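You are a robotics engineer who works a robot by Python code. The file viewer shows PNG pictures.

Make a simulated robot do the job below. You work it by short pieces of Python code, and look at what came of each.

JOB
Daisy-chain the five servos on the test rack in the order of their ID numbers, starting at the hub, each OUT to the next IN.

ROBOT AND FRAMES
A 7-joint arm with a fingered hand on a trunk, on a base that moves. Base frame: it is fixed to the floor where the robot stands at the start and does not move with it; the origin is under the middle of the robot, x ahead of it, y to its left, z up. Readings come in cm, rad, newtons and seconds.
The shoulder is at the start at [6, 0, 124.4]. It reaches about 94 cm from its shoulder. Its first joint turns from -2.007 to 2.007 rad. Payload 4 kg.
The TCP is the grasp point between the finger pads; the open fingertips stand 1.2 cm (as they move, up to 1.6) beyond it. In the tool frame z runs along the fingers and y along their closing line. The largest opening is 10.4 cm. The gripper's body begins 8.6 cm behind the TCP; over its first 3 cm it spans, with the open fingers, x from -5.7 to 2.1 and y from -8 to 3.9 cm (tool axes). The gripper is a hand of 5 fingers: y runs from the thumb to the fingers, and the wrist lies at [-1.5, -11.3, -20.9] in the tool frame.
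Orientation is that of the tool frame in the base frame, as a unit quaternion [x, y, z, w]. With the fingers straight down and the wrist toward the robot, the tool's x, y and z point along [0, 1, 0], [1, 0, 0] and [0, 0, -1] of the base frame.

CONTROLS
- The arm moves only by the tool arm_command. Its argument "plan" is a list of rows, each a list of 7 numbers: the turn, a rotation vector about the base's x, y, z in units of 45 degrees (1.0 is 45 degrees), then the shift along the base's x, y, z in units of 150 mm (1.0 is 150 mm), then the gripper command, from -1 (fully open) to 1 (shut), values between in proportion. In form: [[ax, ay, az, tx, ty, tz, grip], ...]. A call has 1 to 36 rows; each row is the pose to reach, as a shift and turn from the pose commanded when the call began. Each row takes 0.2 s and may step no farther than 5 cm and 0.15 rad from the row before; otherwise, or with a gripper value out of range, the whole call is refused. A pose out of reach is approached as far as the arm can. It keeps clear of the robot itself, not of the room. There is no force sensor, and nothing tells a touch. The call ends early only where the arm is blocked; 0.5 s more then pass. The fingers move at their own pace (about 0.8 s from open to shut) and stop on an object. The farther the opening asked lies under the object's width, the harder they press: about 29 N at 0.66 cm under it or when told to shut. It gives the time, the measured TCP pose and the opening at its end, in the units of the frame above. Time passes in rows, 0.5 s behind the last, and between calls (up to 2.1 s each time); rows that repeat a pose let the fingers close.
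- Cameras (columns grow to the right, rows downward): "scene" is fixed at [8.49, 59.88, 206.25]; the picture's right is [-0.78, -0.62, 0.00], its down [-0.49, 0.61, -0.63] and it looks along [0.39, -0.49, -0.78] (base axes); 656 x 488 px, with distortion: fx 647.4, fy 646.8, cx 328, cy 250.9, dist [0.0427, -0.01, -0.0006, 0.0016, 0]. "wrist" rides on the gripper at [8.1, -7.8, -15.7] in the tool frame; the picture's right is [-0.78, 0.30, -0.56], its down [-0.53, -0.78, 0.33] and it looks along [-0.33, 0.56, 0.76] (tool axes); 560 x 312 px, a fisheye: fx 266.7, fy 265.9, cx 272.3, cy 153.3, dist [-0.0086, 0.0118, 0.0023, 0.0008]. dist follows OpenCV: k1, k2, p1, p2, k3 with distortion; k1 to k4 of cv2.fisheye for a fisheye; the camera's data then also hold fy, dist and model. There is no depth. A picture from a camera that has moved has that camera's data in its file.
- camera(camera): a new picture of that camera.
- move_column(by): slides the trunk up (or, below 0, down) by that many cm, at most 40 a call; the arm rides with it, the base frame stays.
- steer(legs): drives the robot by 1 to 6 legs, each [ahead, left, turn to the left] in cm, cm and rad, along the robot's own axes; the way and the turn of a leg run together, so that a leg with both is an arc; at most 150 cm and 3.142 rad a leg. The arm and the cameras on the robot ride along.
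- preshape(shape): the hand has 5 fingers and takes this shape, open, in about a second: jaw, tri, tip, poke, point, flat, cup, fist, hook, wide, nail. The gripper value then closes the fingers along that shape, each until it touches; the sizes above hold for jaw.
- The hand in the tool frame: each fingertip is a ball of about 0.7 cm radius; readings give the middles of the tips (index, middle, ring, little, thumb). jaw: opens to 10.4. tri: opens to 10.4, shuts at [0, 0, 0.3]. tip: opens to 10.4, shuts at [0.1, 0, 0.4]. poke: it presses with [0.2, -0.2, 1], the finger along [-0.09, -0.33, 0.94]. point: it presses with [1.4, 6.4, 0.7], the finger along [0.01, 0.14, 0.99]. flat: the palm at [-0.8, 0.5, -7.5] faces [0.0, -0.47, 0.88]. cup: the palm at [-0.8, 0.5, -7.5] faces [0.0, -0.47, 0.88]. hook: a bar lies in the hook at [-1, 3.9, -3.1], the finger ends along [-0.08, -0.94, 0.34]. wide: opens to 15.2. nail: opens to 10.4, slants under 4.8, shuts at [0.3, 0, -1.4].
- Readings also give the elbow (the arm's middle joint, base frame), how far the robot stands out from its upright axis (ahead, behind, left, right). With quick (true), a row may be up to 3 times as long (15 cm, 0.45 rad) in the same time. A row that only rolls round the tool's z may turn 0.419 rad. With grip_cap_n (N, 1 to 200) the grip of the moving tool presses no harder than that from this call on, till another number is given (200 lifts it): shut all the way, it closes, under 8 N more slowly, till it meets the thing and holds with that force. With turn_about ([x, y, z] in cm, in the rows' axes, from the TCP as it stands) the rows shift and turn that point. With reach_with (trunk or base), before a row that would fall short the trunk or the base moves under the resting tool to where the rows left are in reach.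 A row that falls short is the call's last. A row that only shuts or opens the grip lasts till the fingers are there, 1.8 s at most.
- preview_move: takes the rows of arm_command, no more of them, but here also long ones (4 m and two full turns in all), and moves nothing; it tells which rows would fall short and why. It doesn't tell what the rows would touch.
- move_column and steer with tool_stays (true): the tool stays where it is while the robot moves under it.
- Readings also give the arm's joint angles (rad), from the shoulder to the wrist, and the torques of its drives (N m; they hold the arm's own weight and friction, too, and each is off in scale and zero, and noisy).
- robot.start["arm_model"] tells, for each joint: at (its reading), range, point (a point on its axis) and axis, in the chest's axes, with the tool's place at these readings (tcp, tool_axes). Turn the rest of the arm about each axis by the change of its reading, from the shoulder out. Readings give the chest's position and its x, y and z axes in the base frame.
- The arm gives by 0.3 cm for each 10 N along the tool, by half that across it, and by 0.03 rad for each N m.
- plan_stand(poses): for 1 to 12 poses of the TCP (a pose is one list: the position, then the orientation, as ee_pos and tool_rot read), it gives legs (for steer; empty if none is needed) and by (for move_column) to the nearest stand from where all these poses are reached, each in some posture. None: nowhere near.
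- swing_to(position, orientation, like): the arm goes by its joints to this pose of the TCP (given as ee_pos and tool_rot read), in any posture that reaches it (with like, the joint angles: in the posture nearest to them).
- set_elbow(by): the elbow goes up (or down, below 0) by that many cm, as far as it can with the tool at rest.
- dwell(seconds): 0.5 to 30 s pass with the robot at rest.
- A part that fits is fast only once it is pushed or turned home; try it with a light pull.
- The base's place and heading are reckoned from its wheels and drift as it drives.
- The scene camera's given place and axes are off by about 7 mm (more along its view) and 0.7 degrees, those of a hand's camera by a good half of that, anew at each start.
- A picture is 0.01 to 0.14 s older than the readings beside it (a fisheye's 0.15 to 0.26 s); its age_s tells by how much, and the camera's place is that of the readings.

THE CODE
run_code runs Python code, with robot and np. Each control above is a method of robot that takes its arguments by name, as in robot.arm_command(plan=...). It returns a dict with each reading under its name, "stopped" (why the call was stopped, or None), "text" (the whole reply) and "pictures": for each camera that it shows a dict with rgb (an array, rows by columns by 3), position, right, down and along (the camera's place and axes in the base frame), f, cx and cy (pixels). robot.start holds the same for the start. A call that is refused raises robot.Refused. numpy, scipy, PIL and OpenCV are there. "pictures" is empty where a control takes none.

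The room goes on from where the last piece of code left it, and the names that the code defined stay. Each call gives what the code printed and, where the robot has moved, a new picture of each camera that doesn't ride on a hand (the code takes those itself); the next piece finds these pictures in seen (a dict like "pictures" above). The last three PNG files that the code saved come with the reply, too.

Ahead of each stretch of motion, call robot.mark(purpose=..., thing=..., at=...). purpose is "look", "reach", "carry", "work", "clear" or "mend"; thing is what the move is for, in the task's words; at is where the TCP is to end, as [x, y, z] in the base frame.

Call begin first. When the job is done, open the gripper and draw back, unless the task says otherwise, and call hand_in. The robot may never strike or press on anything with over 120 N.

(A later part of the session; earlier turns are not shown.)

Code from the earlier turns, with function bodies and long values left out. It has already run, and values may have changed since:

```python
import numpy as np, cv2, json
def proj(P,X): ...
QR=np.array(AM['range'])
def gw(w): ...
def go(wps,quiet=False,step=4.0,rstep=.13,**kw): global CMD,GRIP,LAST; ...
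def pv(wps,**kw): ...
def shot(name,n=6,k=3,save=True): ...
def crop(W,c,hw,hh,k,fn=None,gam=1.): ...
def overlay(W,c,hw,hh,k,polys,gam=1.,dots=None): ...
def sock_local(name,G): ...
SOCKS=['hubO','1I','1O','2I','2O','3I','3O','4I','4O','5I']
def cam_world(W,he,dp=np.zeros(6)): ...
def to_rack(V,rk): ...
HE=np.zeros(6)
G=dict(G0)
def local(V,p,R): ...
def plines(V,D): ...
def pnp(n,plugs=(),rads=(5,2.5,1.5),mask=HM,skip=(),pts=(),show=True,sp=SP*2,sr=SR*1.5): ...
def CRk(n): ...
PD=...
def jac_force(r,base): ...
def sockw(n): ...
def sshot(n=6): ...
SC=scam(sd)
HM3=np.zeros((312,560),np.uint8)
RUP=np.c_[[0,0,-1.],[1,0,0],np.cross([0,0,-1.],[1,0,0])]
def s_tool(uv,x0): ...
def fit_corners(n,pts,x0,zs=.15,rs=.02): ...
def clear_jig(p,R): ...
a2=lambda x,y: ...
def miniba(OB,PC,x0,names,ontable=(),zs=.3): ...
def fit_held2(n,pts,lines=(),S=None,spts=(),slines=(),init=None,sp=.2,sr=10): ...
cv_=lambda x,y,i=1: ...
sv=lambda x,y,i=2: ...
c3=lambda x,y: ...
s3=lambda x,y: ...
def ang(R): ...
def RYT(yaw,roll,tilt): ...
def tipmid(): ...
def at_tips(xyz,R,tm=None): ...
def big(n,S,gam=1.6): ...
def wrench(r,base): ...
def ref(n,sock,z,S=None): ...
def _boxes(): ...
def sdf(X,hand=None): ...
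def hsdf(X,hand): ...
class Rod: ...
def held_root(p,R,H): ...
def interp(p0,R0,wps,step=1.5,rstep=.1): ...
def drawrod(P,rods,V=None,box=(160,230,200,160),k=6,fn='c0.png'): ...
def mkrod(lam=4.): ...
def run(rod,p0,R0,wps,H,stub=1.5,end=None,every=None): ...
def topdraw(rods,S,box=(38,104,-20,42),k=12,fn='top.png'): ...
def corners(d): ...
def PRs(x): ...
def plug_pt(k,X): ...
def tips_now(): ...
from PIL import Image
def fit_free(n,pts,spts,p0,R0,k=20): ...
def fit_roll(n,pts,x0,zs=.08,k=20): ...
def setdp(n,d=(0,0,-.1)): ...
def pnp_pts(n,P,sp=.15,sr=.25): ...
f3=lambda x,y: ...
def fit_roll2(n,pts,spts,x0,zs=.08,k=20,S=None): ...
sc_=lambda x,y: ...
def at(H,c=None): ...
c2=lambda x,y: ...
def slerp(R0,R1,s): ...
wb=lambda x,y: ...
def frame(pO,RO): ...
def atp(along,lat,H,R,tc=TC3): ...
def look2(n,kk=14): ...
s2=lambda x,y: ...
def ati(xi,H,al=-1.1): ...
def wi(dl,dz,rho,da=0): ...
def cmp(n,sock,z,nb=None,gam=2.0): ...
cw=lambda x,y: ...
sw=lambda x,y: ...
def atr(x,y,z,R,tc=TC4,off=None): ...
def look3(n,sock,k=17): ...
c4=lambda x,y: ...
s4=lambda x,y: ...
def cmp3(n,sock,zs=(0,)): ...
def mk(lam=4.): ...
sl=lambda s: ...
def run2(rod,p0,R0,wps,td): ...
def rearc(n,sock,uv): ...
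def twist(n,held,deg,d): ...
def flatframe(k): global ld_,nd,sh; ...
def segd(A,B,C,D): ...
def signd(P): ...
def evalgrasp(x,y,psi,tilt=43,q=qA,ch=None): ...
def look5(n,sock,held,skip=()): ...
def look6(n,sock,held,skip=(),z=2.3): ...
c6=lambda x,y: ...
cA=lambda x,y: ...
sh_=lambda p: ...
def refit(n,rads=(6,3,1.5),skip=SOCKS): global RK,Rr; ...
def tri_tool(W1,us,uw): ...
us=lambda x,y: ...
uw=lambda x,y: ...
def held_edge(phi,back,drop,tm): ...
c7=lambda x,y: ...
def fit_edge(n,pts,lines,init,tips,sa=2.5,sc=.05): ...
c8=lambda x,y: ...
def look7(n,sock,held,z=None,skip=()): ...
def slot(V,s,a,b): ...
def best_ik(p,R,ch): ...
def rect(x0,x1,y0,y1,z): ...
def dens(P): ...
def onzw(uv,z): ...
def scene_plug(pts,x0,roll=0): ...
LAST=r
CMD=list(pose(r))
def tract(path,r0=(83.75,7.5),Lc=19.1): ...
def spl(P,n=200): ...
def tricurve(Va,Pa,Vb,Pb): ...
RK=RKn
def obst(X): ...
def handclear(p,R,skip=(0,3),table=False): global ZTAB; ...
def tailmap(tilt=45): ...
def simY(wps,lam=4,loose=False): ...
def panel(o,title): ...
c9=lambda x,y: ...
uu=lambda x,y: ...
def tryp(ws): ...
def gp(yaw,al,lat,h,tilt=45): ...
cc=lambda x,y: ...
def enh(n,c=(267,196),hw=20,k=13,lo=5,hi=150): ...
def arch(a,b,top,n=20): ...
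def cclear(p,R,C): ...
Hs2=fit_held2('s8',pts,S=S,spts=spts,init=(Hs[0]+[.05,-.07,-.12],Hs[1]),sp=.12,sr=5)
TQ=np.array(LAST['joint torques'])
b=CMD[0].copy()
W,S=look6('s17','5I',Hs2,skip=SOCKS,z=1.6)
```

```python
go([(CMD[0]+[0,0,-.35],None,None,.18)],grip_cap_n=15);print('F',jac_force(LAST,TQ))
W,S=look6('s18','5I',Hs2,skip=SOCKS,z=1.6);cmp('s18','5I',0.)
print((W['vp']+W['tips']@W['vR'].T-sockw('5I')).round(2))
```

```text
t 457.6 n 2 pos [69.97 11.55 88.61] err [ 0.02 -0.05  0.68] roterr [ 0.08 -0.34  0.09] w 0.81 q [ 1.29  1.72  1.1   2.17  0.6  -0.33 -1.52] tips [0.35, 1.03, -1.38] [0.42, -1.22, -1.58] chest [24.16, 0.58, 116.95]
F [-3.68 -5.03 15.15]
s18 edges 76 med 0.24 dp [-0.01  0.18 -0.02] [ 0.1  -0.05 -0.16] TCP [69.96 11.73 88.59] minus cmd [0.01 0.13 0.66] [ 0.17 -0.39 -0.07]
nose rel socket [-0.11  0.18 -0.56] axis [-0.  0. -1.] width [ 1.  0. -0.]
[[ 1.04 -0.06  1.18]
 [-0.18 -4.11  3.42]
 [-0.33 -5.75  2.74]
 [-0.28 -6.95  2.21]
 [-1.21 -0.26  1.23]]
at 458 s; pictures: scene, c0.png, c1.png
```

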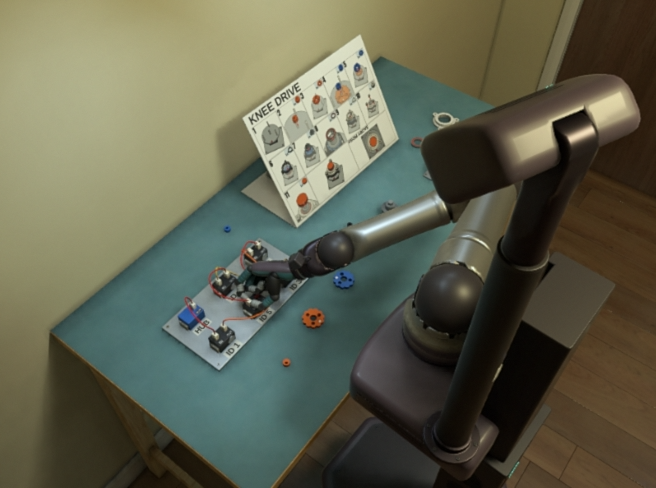

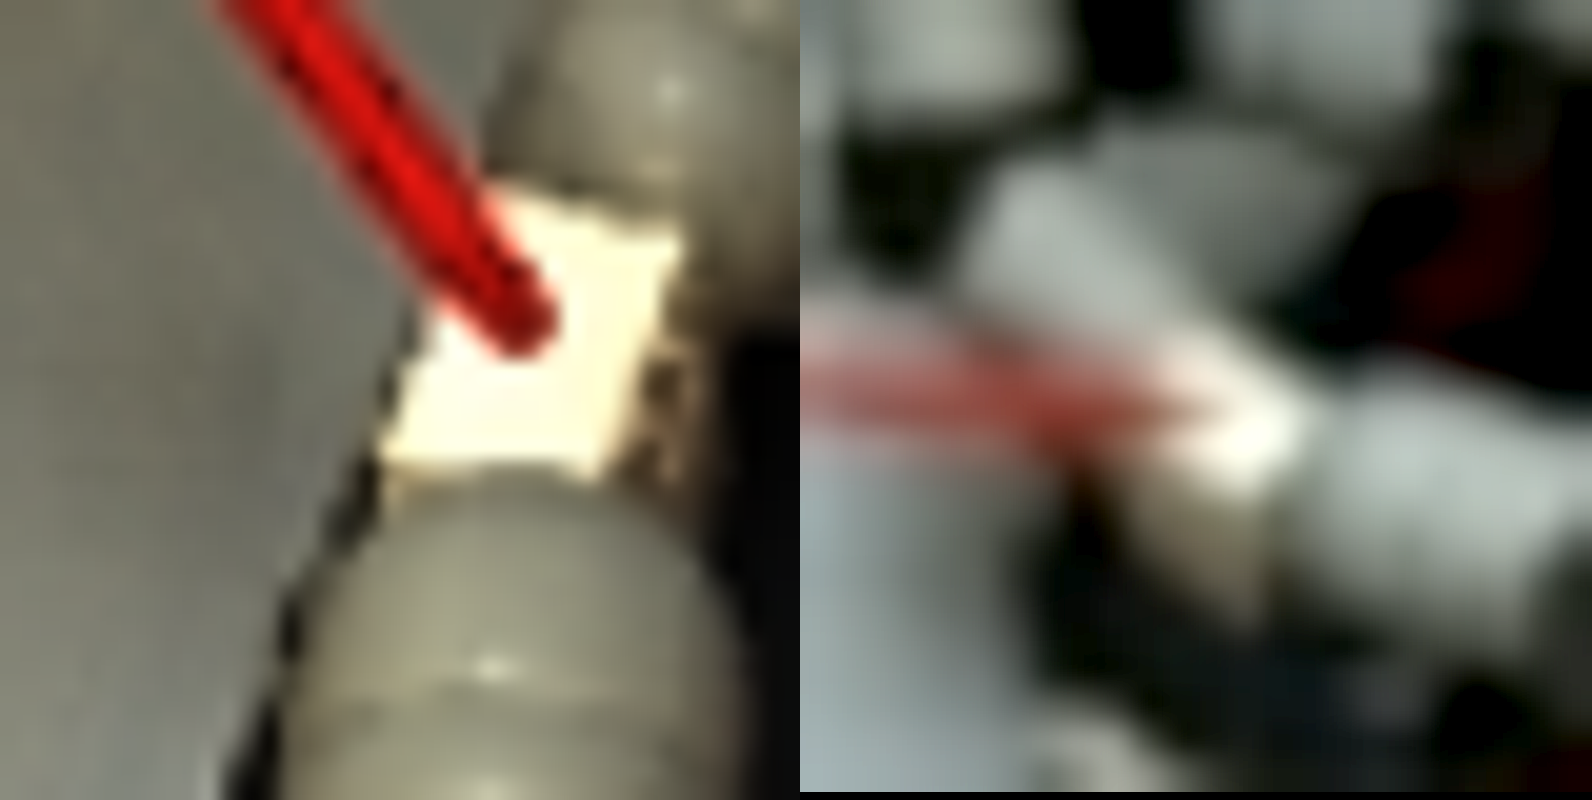

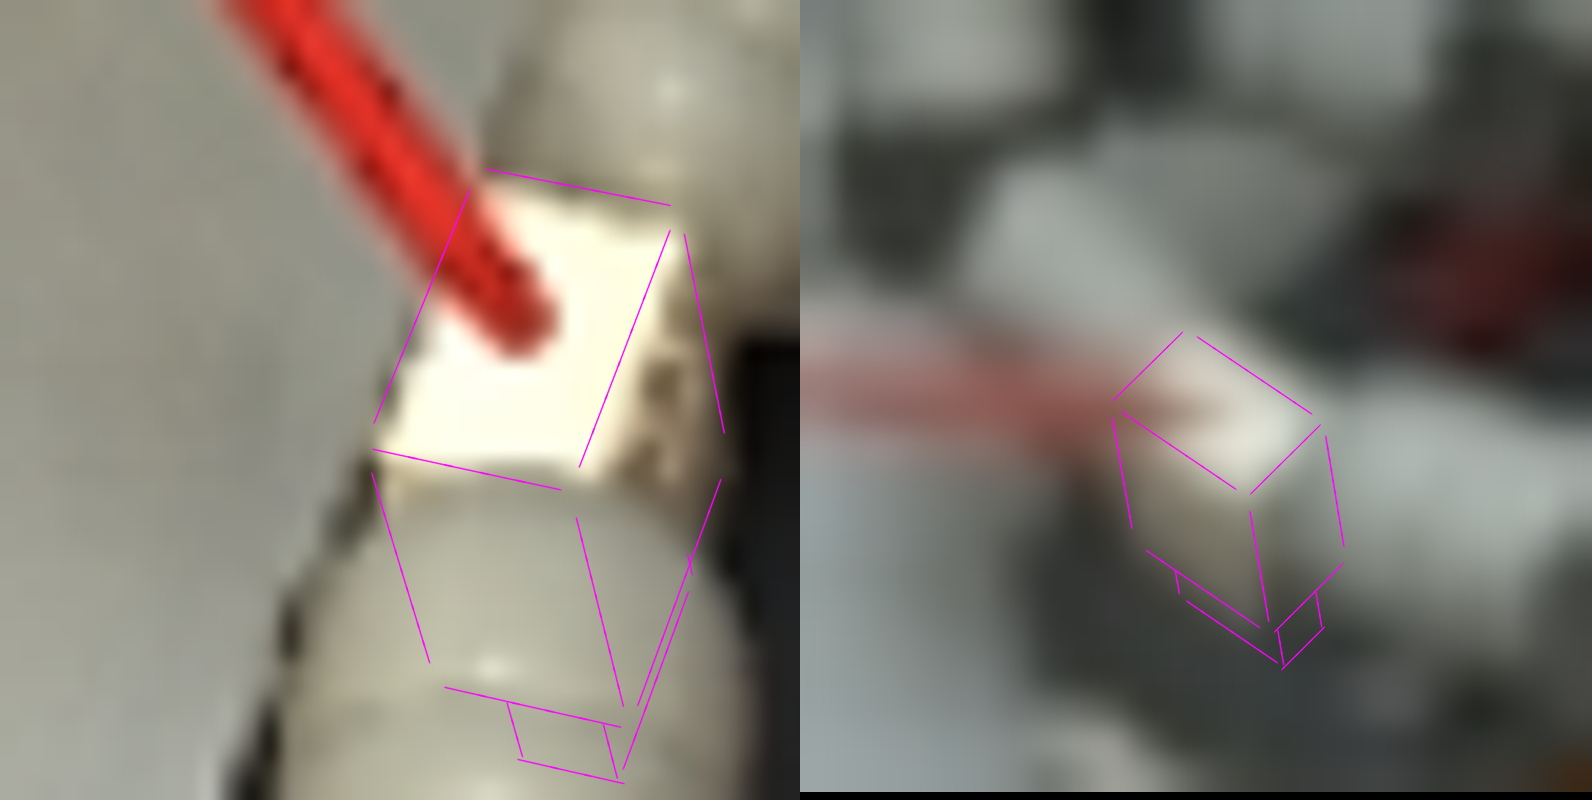

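```python
b=CMD[0].copy()
robot.mark(purpose='clear',thing="let go of the ID 5 IN plug",at=[float(x) for x in b+[0,-1.6,9.3]])
go([(b+[0,0,.66],None,None,.35),(b+[0,0,.66],None,gw(2.1)),(b+[0,-.8,3.6],None,gw(2.1),1.2),(b+[0,-1.6,9.3],None,gw(2.1),2.)],grip_cap_n=6)
W=shot('s19',n=10,save=False);pnp('s19',mask=HM3,skip=SOCKS,show=False);S=sshot(14)
Image.fromarray(np.vstack([np.array(crop(W,(280,156),280,156,2,gam=.8)),np.array(crop(S,(255,295),80,55,7,gam=.8))])).save('c2.png')
```

```text
t 460.5 n 9 pos [69.72  9.88 97.18] err [-0.23 -0.12 -0.05] roterr [-0.03  0.03 -0.19] w 2.15 q [ 1.3   1.39  1.23  2.26  0.86 -0.24 -1.46] tips [0.34, 1.8, -1.39] [0.34, -1.98, -1.5] chest [24.36, 0.59, 117.08]
s19 edges 56 med 0.23 dp [ 0.13  0.14 -0.02] [-0.06 -0.01  0.04] TCP [69.85 10.02 97.16] minus cmd [-0.11  0.01 -0.07] [-0.09  0.02 -0.15]
at 460 s; pictures: scene, c2.png
```

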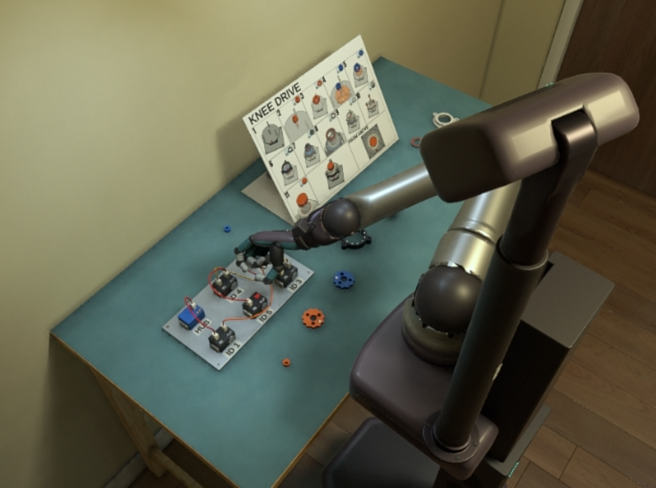

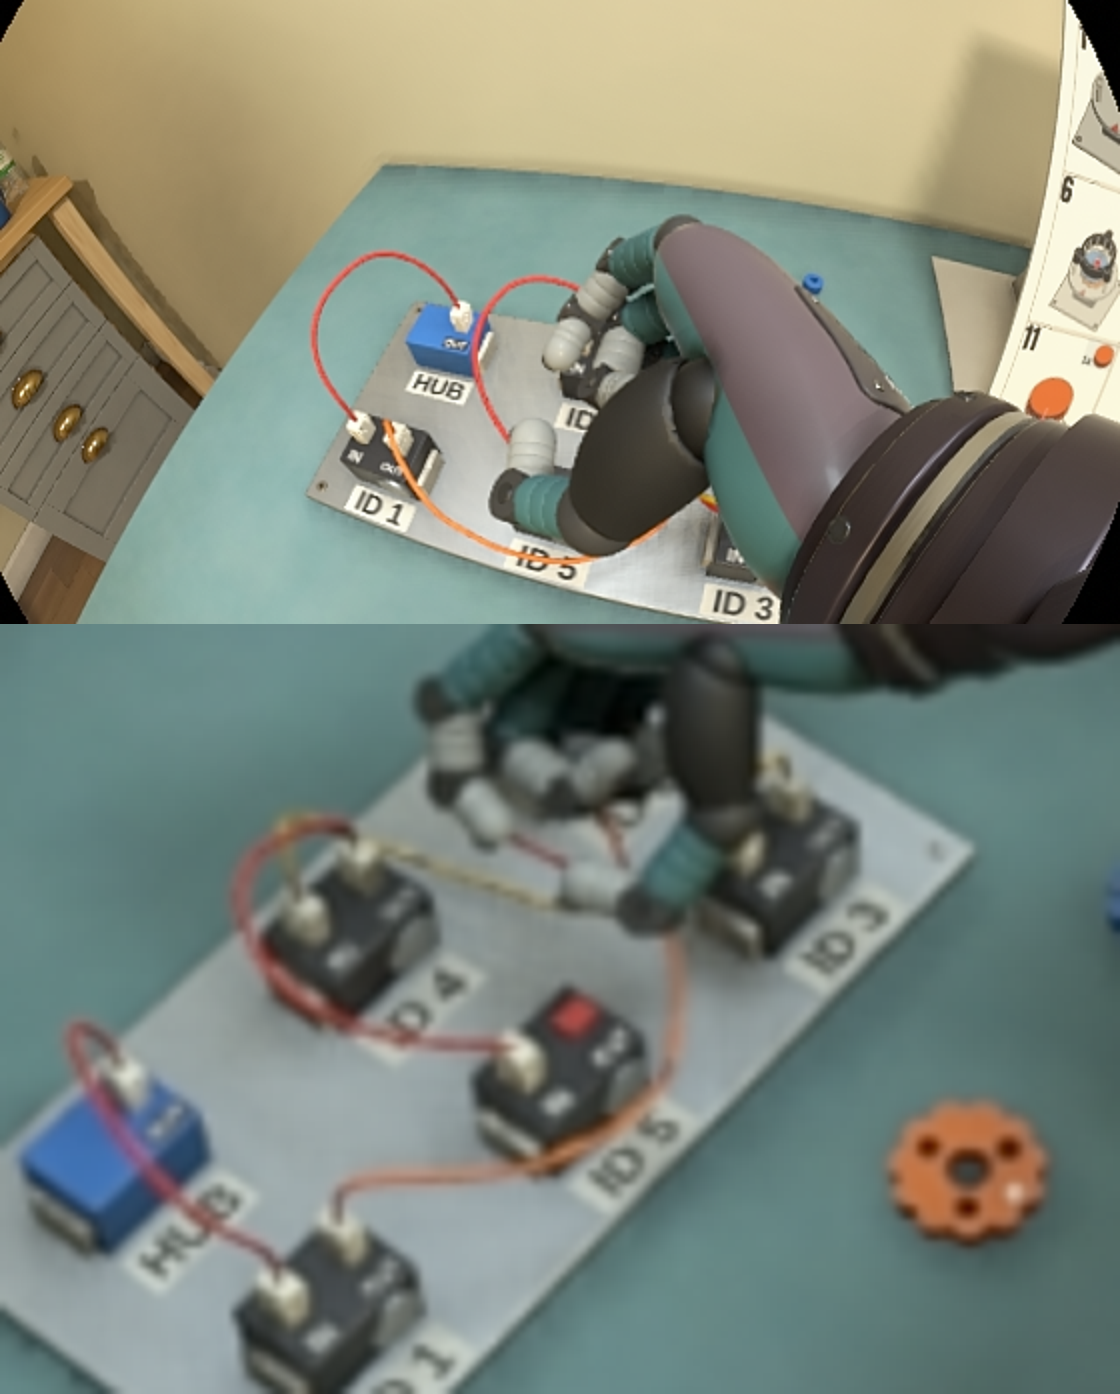

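```python
print(QR)
R=CMD[1]
wps=[(np.array([68.5,5,101.]),R,gw(4.5),3.),(np.array([63,-8,103.]),R,-1.,3.5)]
pv(wps)
for p,_,_,_ in wps: print(handclear(p,R).min(),signd(p+R@np.array([2,8,-2.])),signd(p+R@np.array([-5,8,-8.])))
Wv=dict(W);Wv['tp']=wps[-1][0];Wv['tR']=R
V=to_rack(cam_world(Wv,HE,np.zeros(6)),RK)
print({s:proj(V,sock_local(s,G))[0].round() for s in SOCKS})
```

```text
[[-1.95  1.95]
 [-0.31  2.71]
 [-2.57  2.57]
 [ 0.03  2.65]
 [-2.86  2.86]
 [-2.01  2.01]
 [-3.    3.  ]]
8 every row is in reach
fingertips at the last pose, as now bent (base frame): [[64.8, -8.7, 104.3], [62.6, -11.9, 105.8], [62.5, -13.8, 105.2], [62.5, -15.1, 104.8], [61.1, -9.0, 104.2]]
9.0 [23.48] [15.49]
9.0 [18.62] [16.21]
{'hubO': array([174., 136.]), '1I': array([138., 170.]), '1O': array([148., 172.]), '2I': array([264., 151.]), '2O': array([279., 153.]), '3I': array([243., 197.]), '3O': array([260., 201.]), '4I': array([208., 142.]), '4O': array([221., 144.]), '5I': array([183., 182.])}
at 460 s; pictures: scene
```

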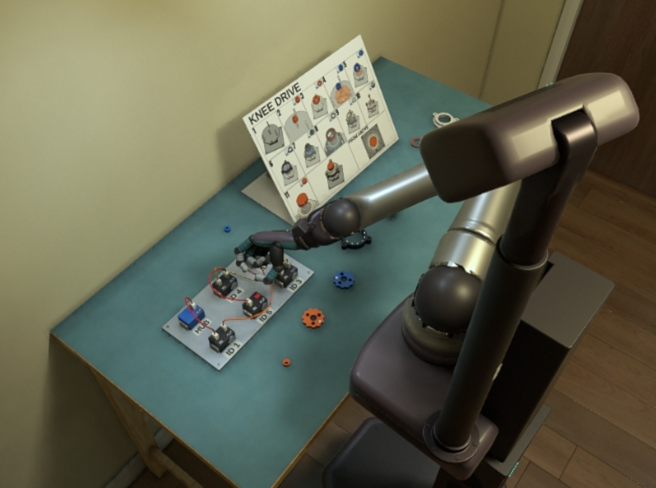

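```python
robot.mark(purpose='clear',thing="draw the hand back from the test rack",at=[62.5,-10,104])
go([(np.array([68.5,5,101.]),R,gw(4.5),3.),(np.array([62.5,-10,104.]),R,-1.,3.5)])
W=shot('z1',n=16,save=False);pnp('z1',mask=HM3,skip=SOCKS,show=False);S=sshot(20)
crop(W,(205,160),105,75,7,'c2.png',gam=.9)
V=CRk('z1');order=['hubO','1I','1O','2I','2O','3I','3O','4I','4O','5I']
def tiles(Wx,Vx,hw,k,gam):
    T=[overlay(Wx,proj(Vx,sock_local(s,G)+[0,0,.8])[0],hw,hw,k,plines(local(Vx,sock_local(s,G),RUP),PD),gam=gam) for s in order]
    return np.vstack([np.hstack(T[:5]),np.hstack(T[5:])])
Image.fromarray(tiles(W,V,11,15,1.3)).save('c0.png')
Image.fromarray(tiles(S,SC,8,20,.8)).save('c1.png')
```

```text
t 463.1 n 8 pos [ 62.44 -10.05 104.07] err [-0.06 -0.05  0.07] roterr [-0.03 -0.03 -0.04] w 9.7 q [ 1.65  0.71  0.88  2.12  0.73  0.77 -1.27] tips [0.02, 5.74, 0.3] [-0.03, -5.83, 0.2] chest [24.2, 0.53, 116.88]
z1 edges 99 med 0.17 dp [-0.01  0.25  0.06] [-0.    0.07 -0.08] TCP [ 62.43  -9.8  104.13] minus cmd [-0.07  0.2   0.13] [-0.04  0.04 -0.12]
c2.png origin 100 85 k 7
at 465 s; pictures: scene, c2.png, c0.png, c1.png
```

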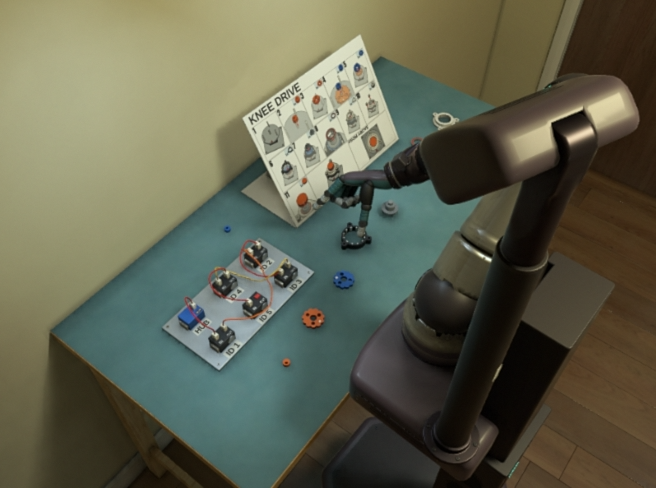

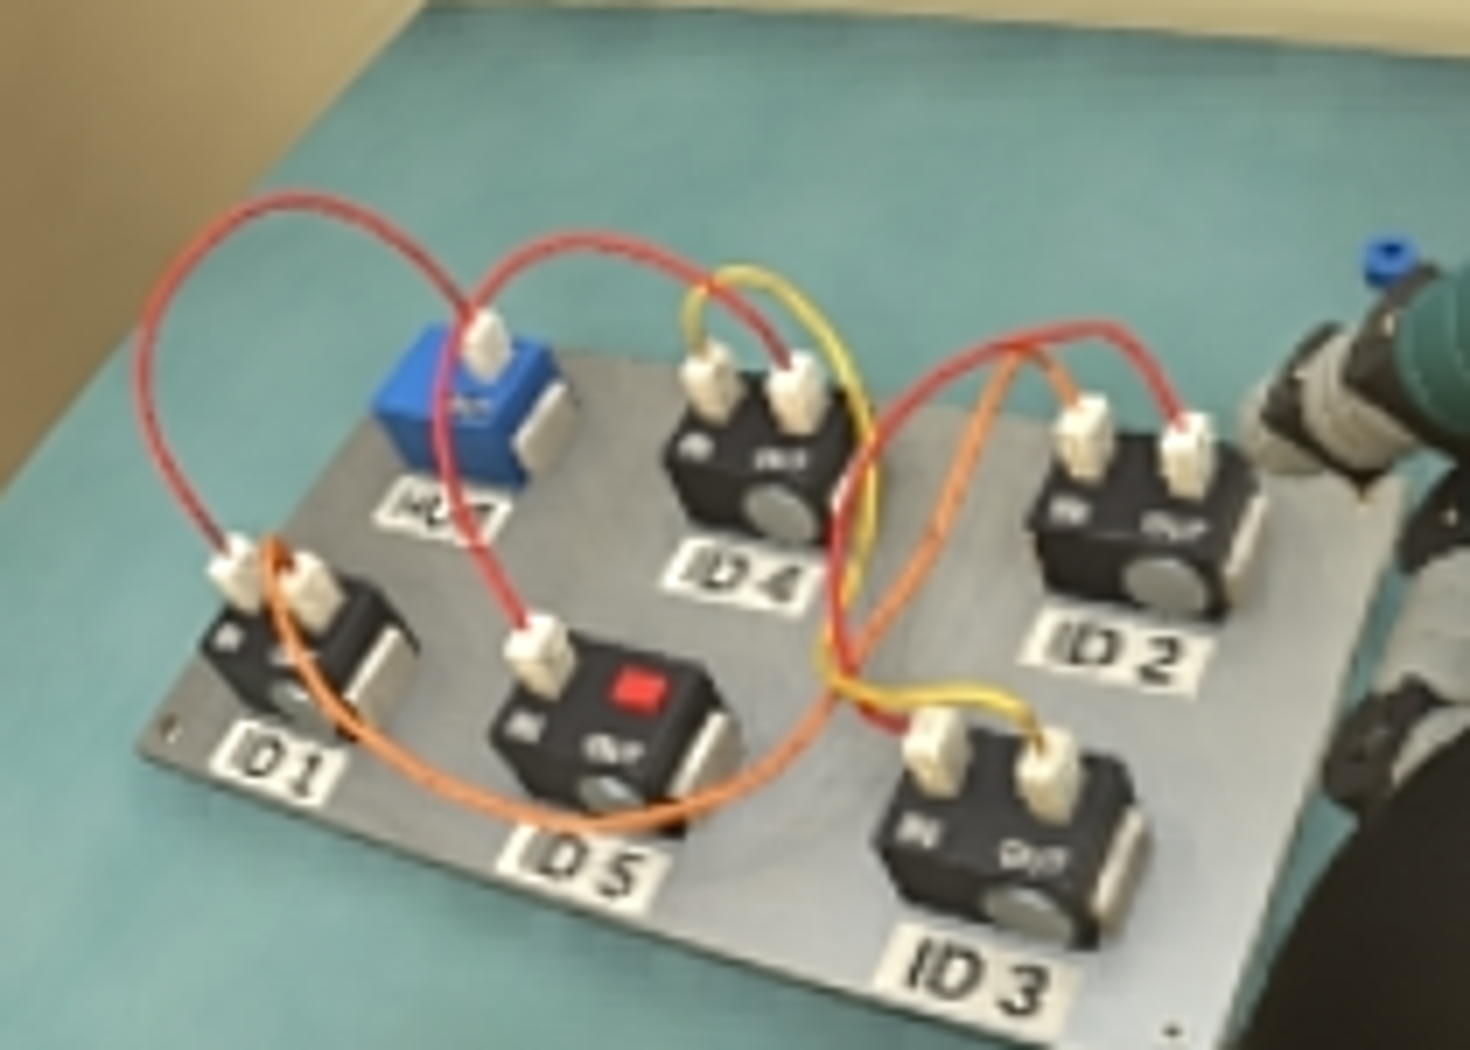

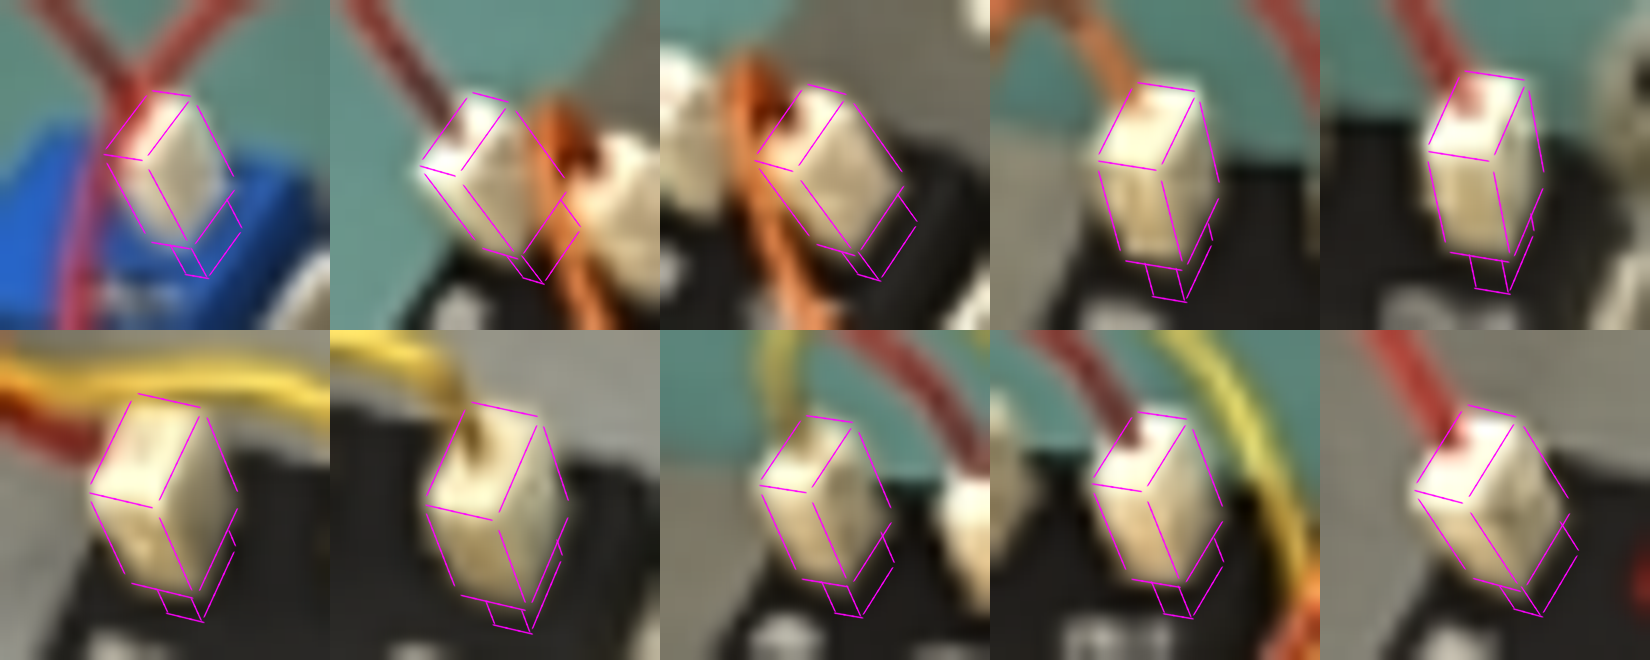

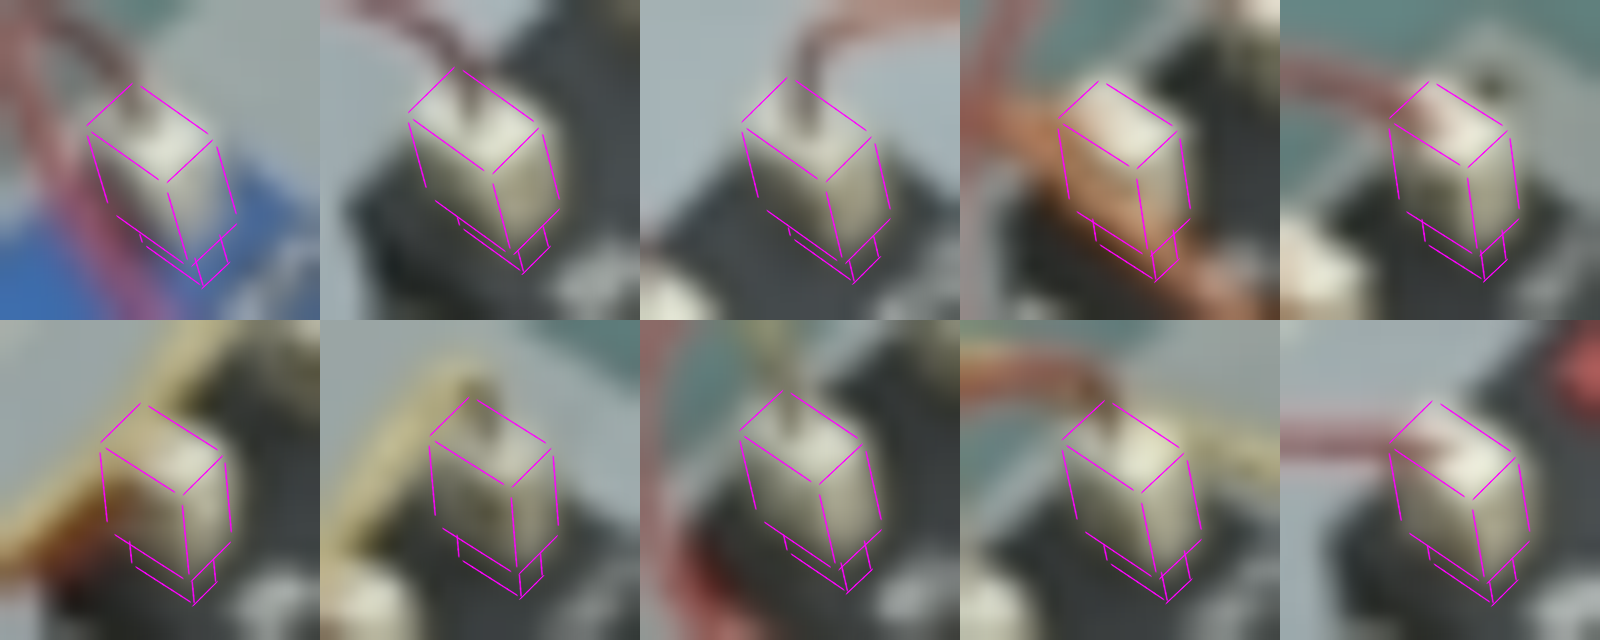

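```python
S0=robot.start['pictures']['scene']['rgb']
A0=Image.fromarray(np.asarray(S0).astype(np.uint8)).crop((40,20,520,440)).resize((960,840),Image.BICUBIC)
A1=Image.fromarray(S['rgb'].astype(np.uint8)).crop((40,20,520,440)).resize((960,840),Image.BICUBIC)
Image.fromarray(np.hstack([np.array(A0),np.array(A1)])).save('c0.png')
crop(W,(280,156),280,156,2,'c2.png',gam=.8)
```

```text
c2.png origin 0 0 k 2
at 465 s; pictures: c0.png, c2.png
```

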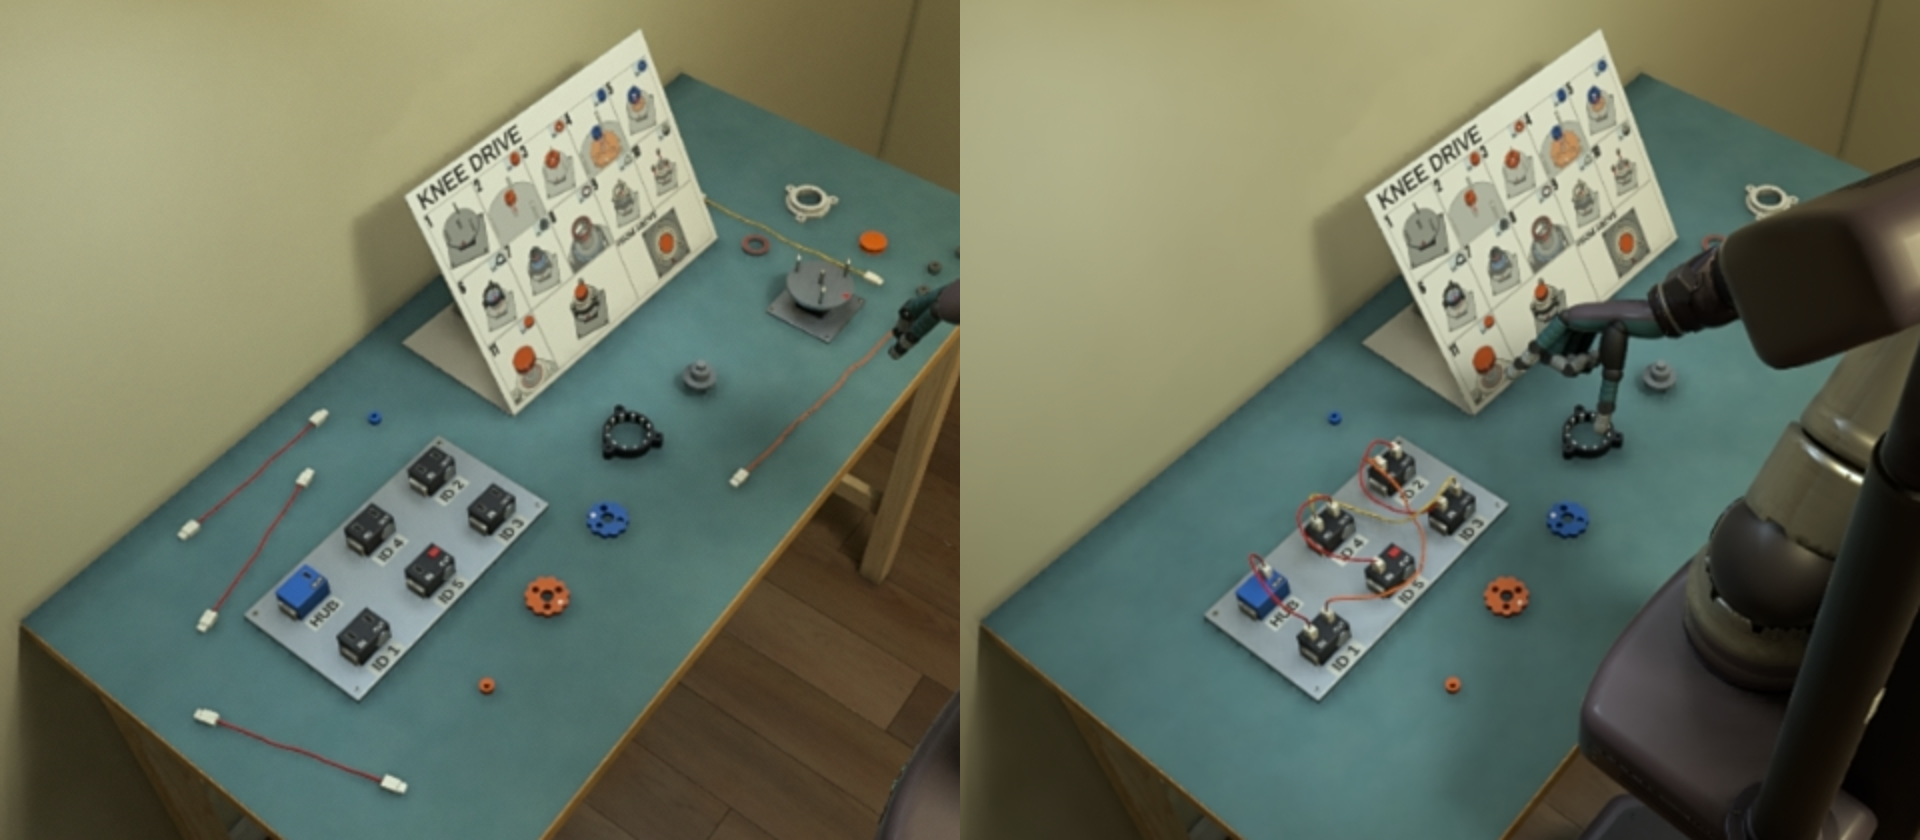

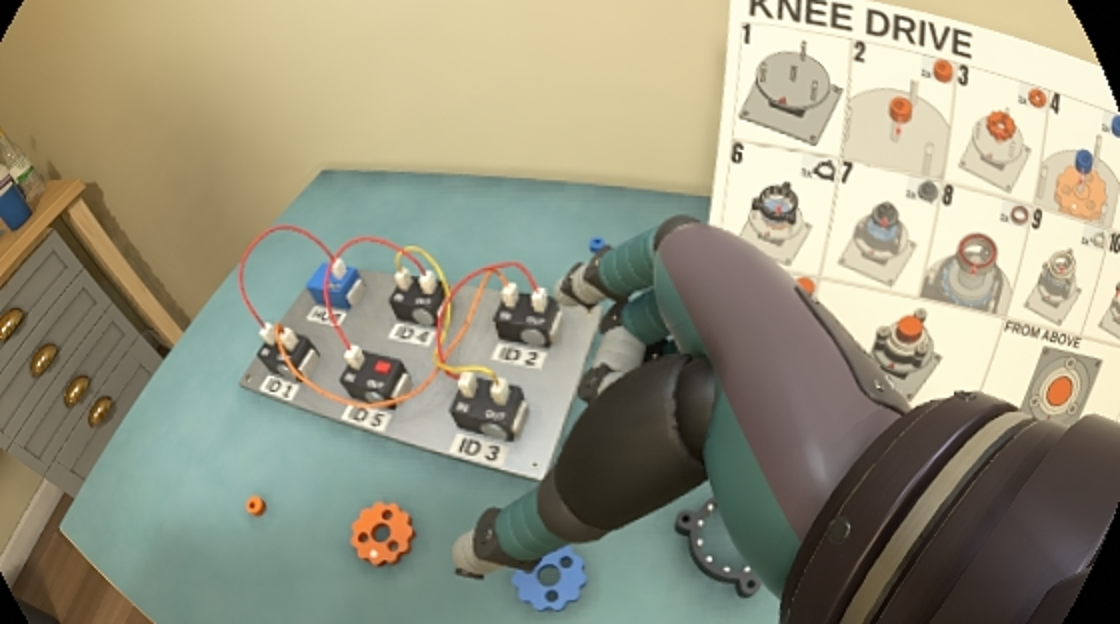

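Request:
hand_in()

```text
Handed in.
```

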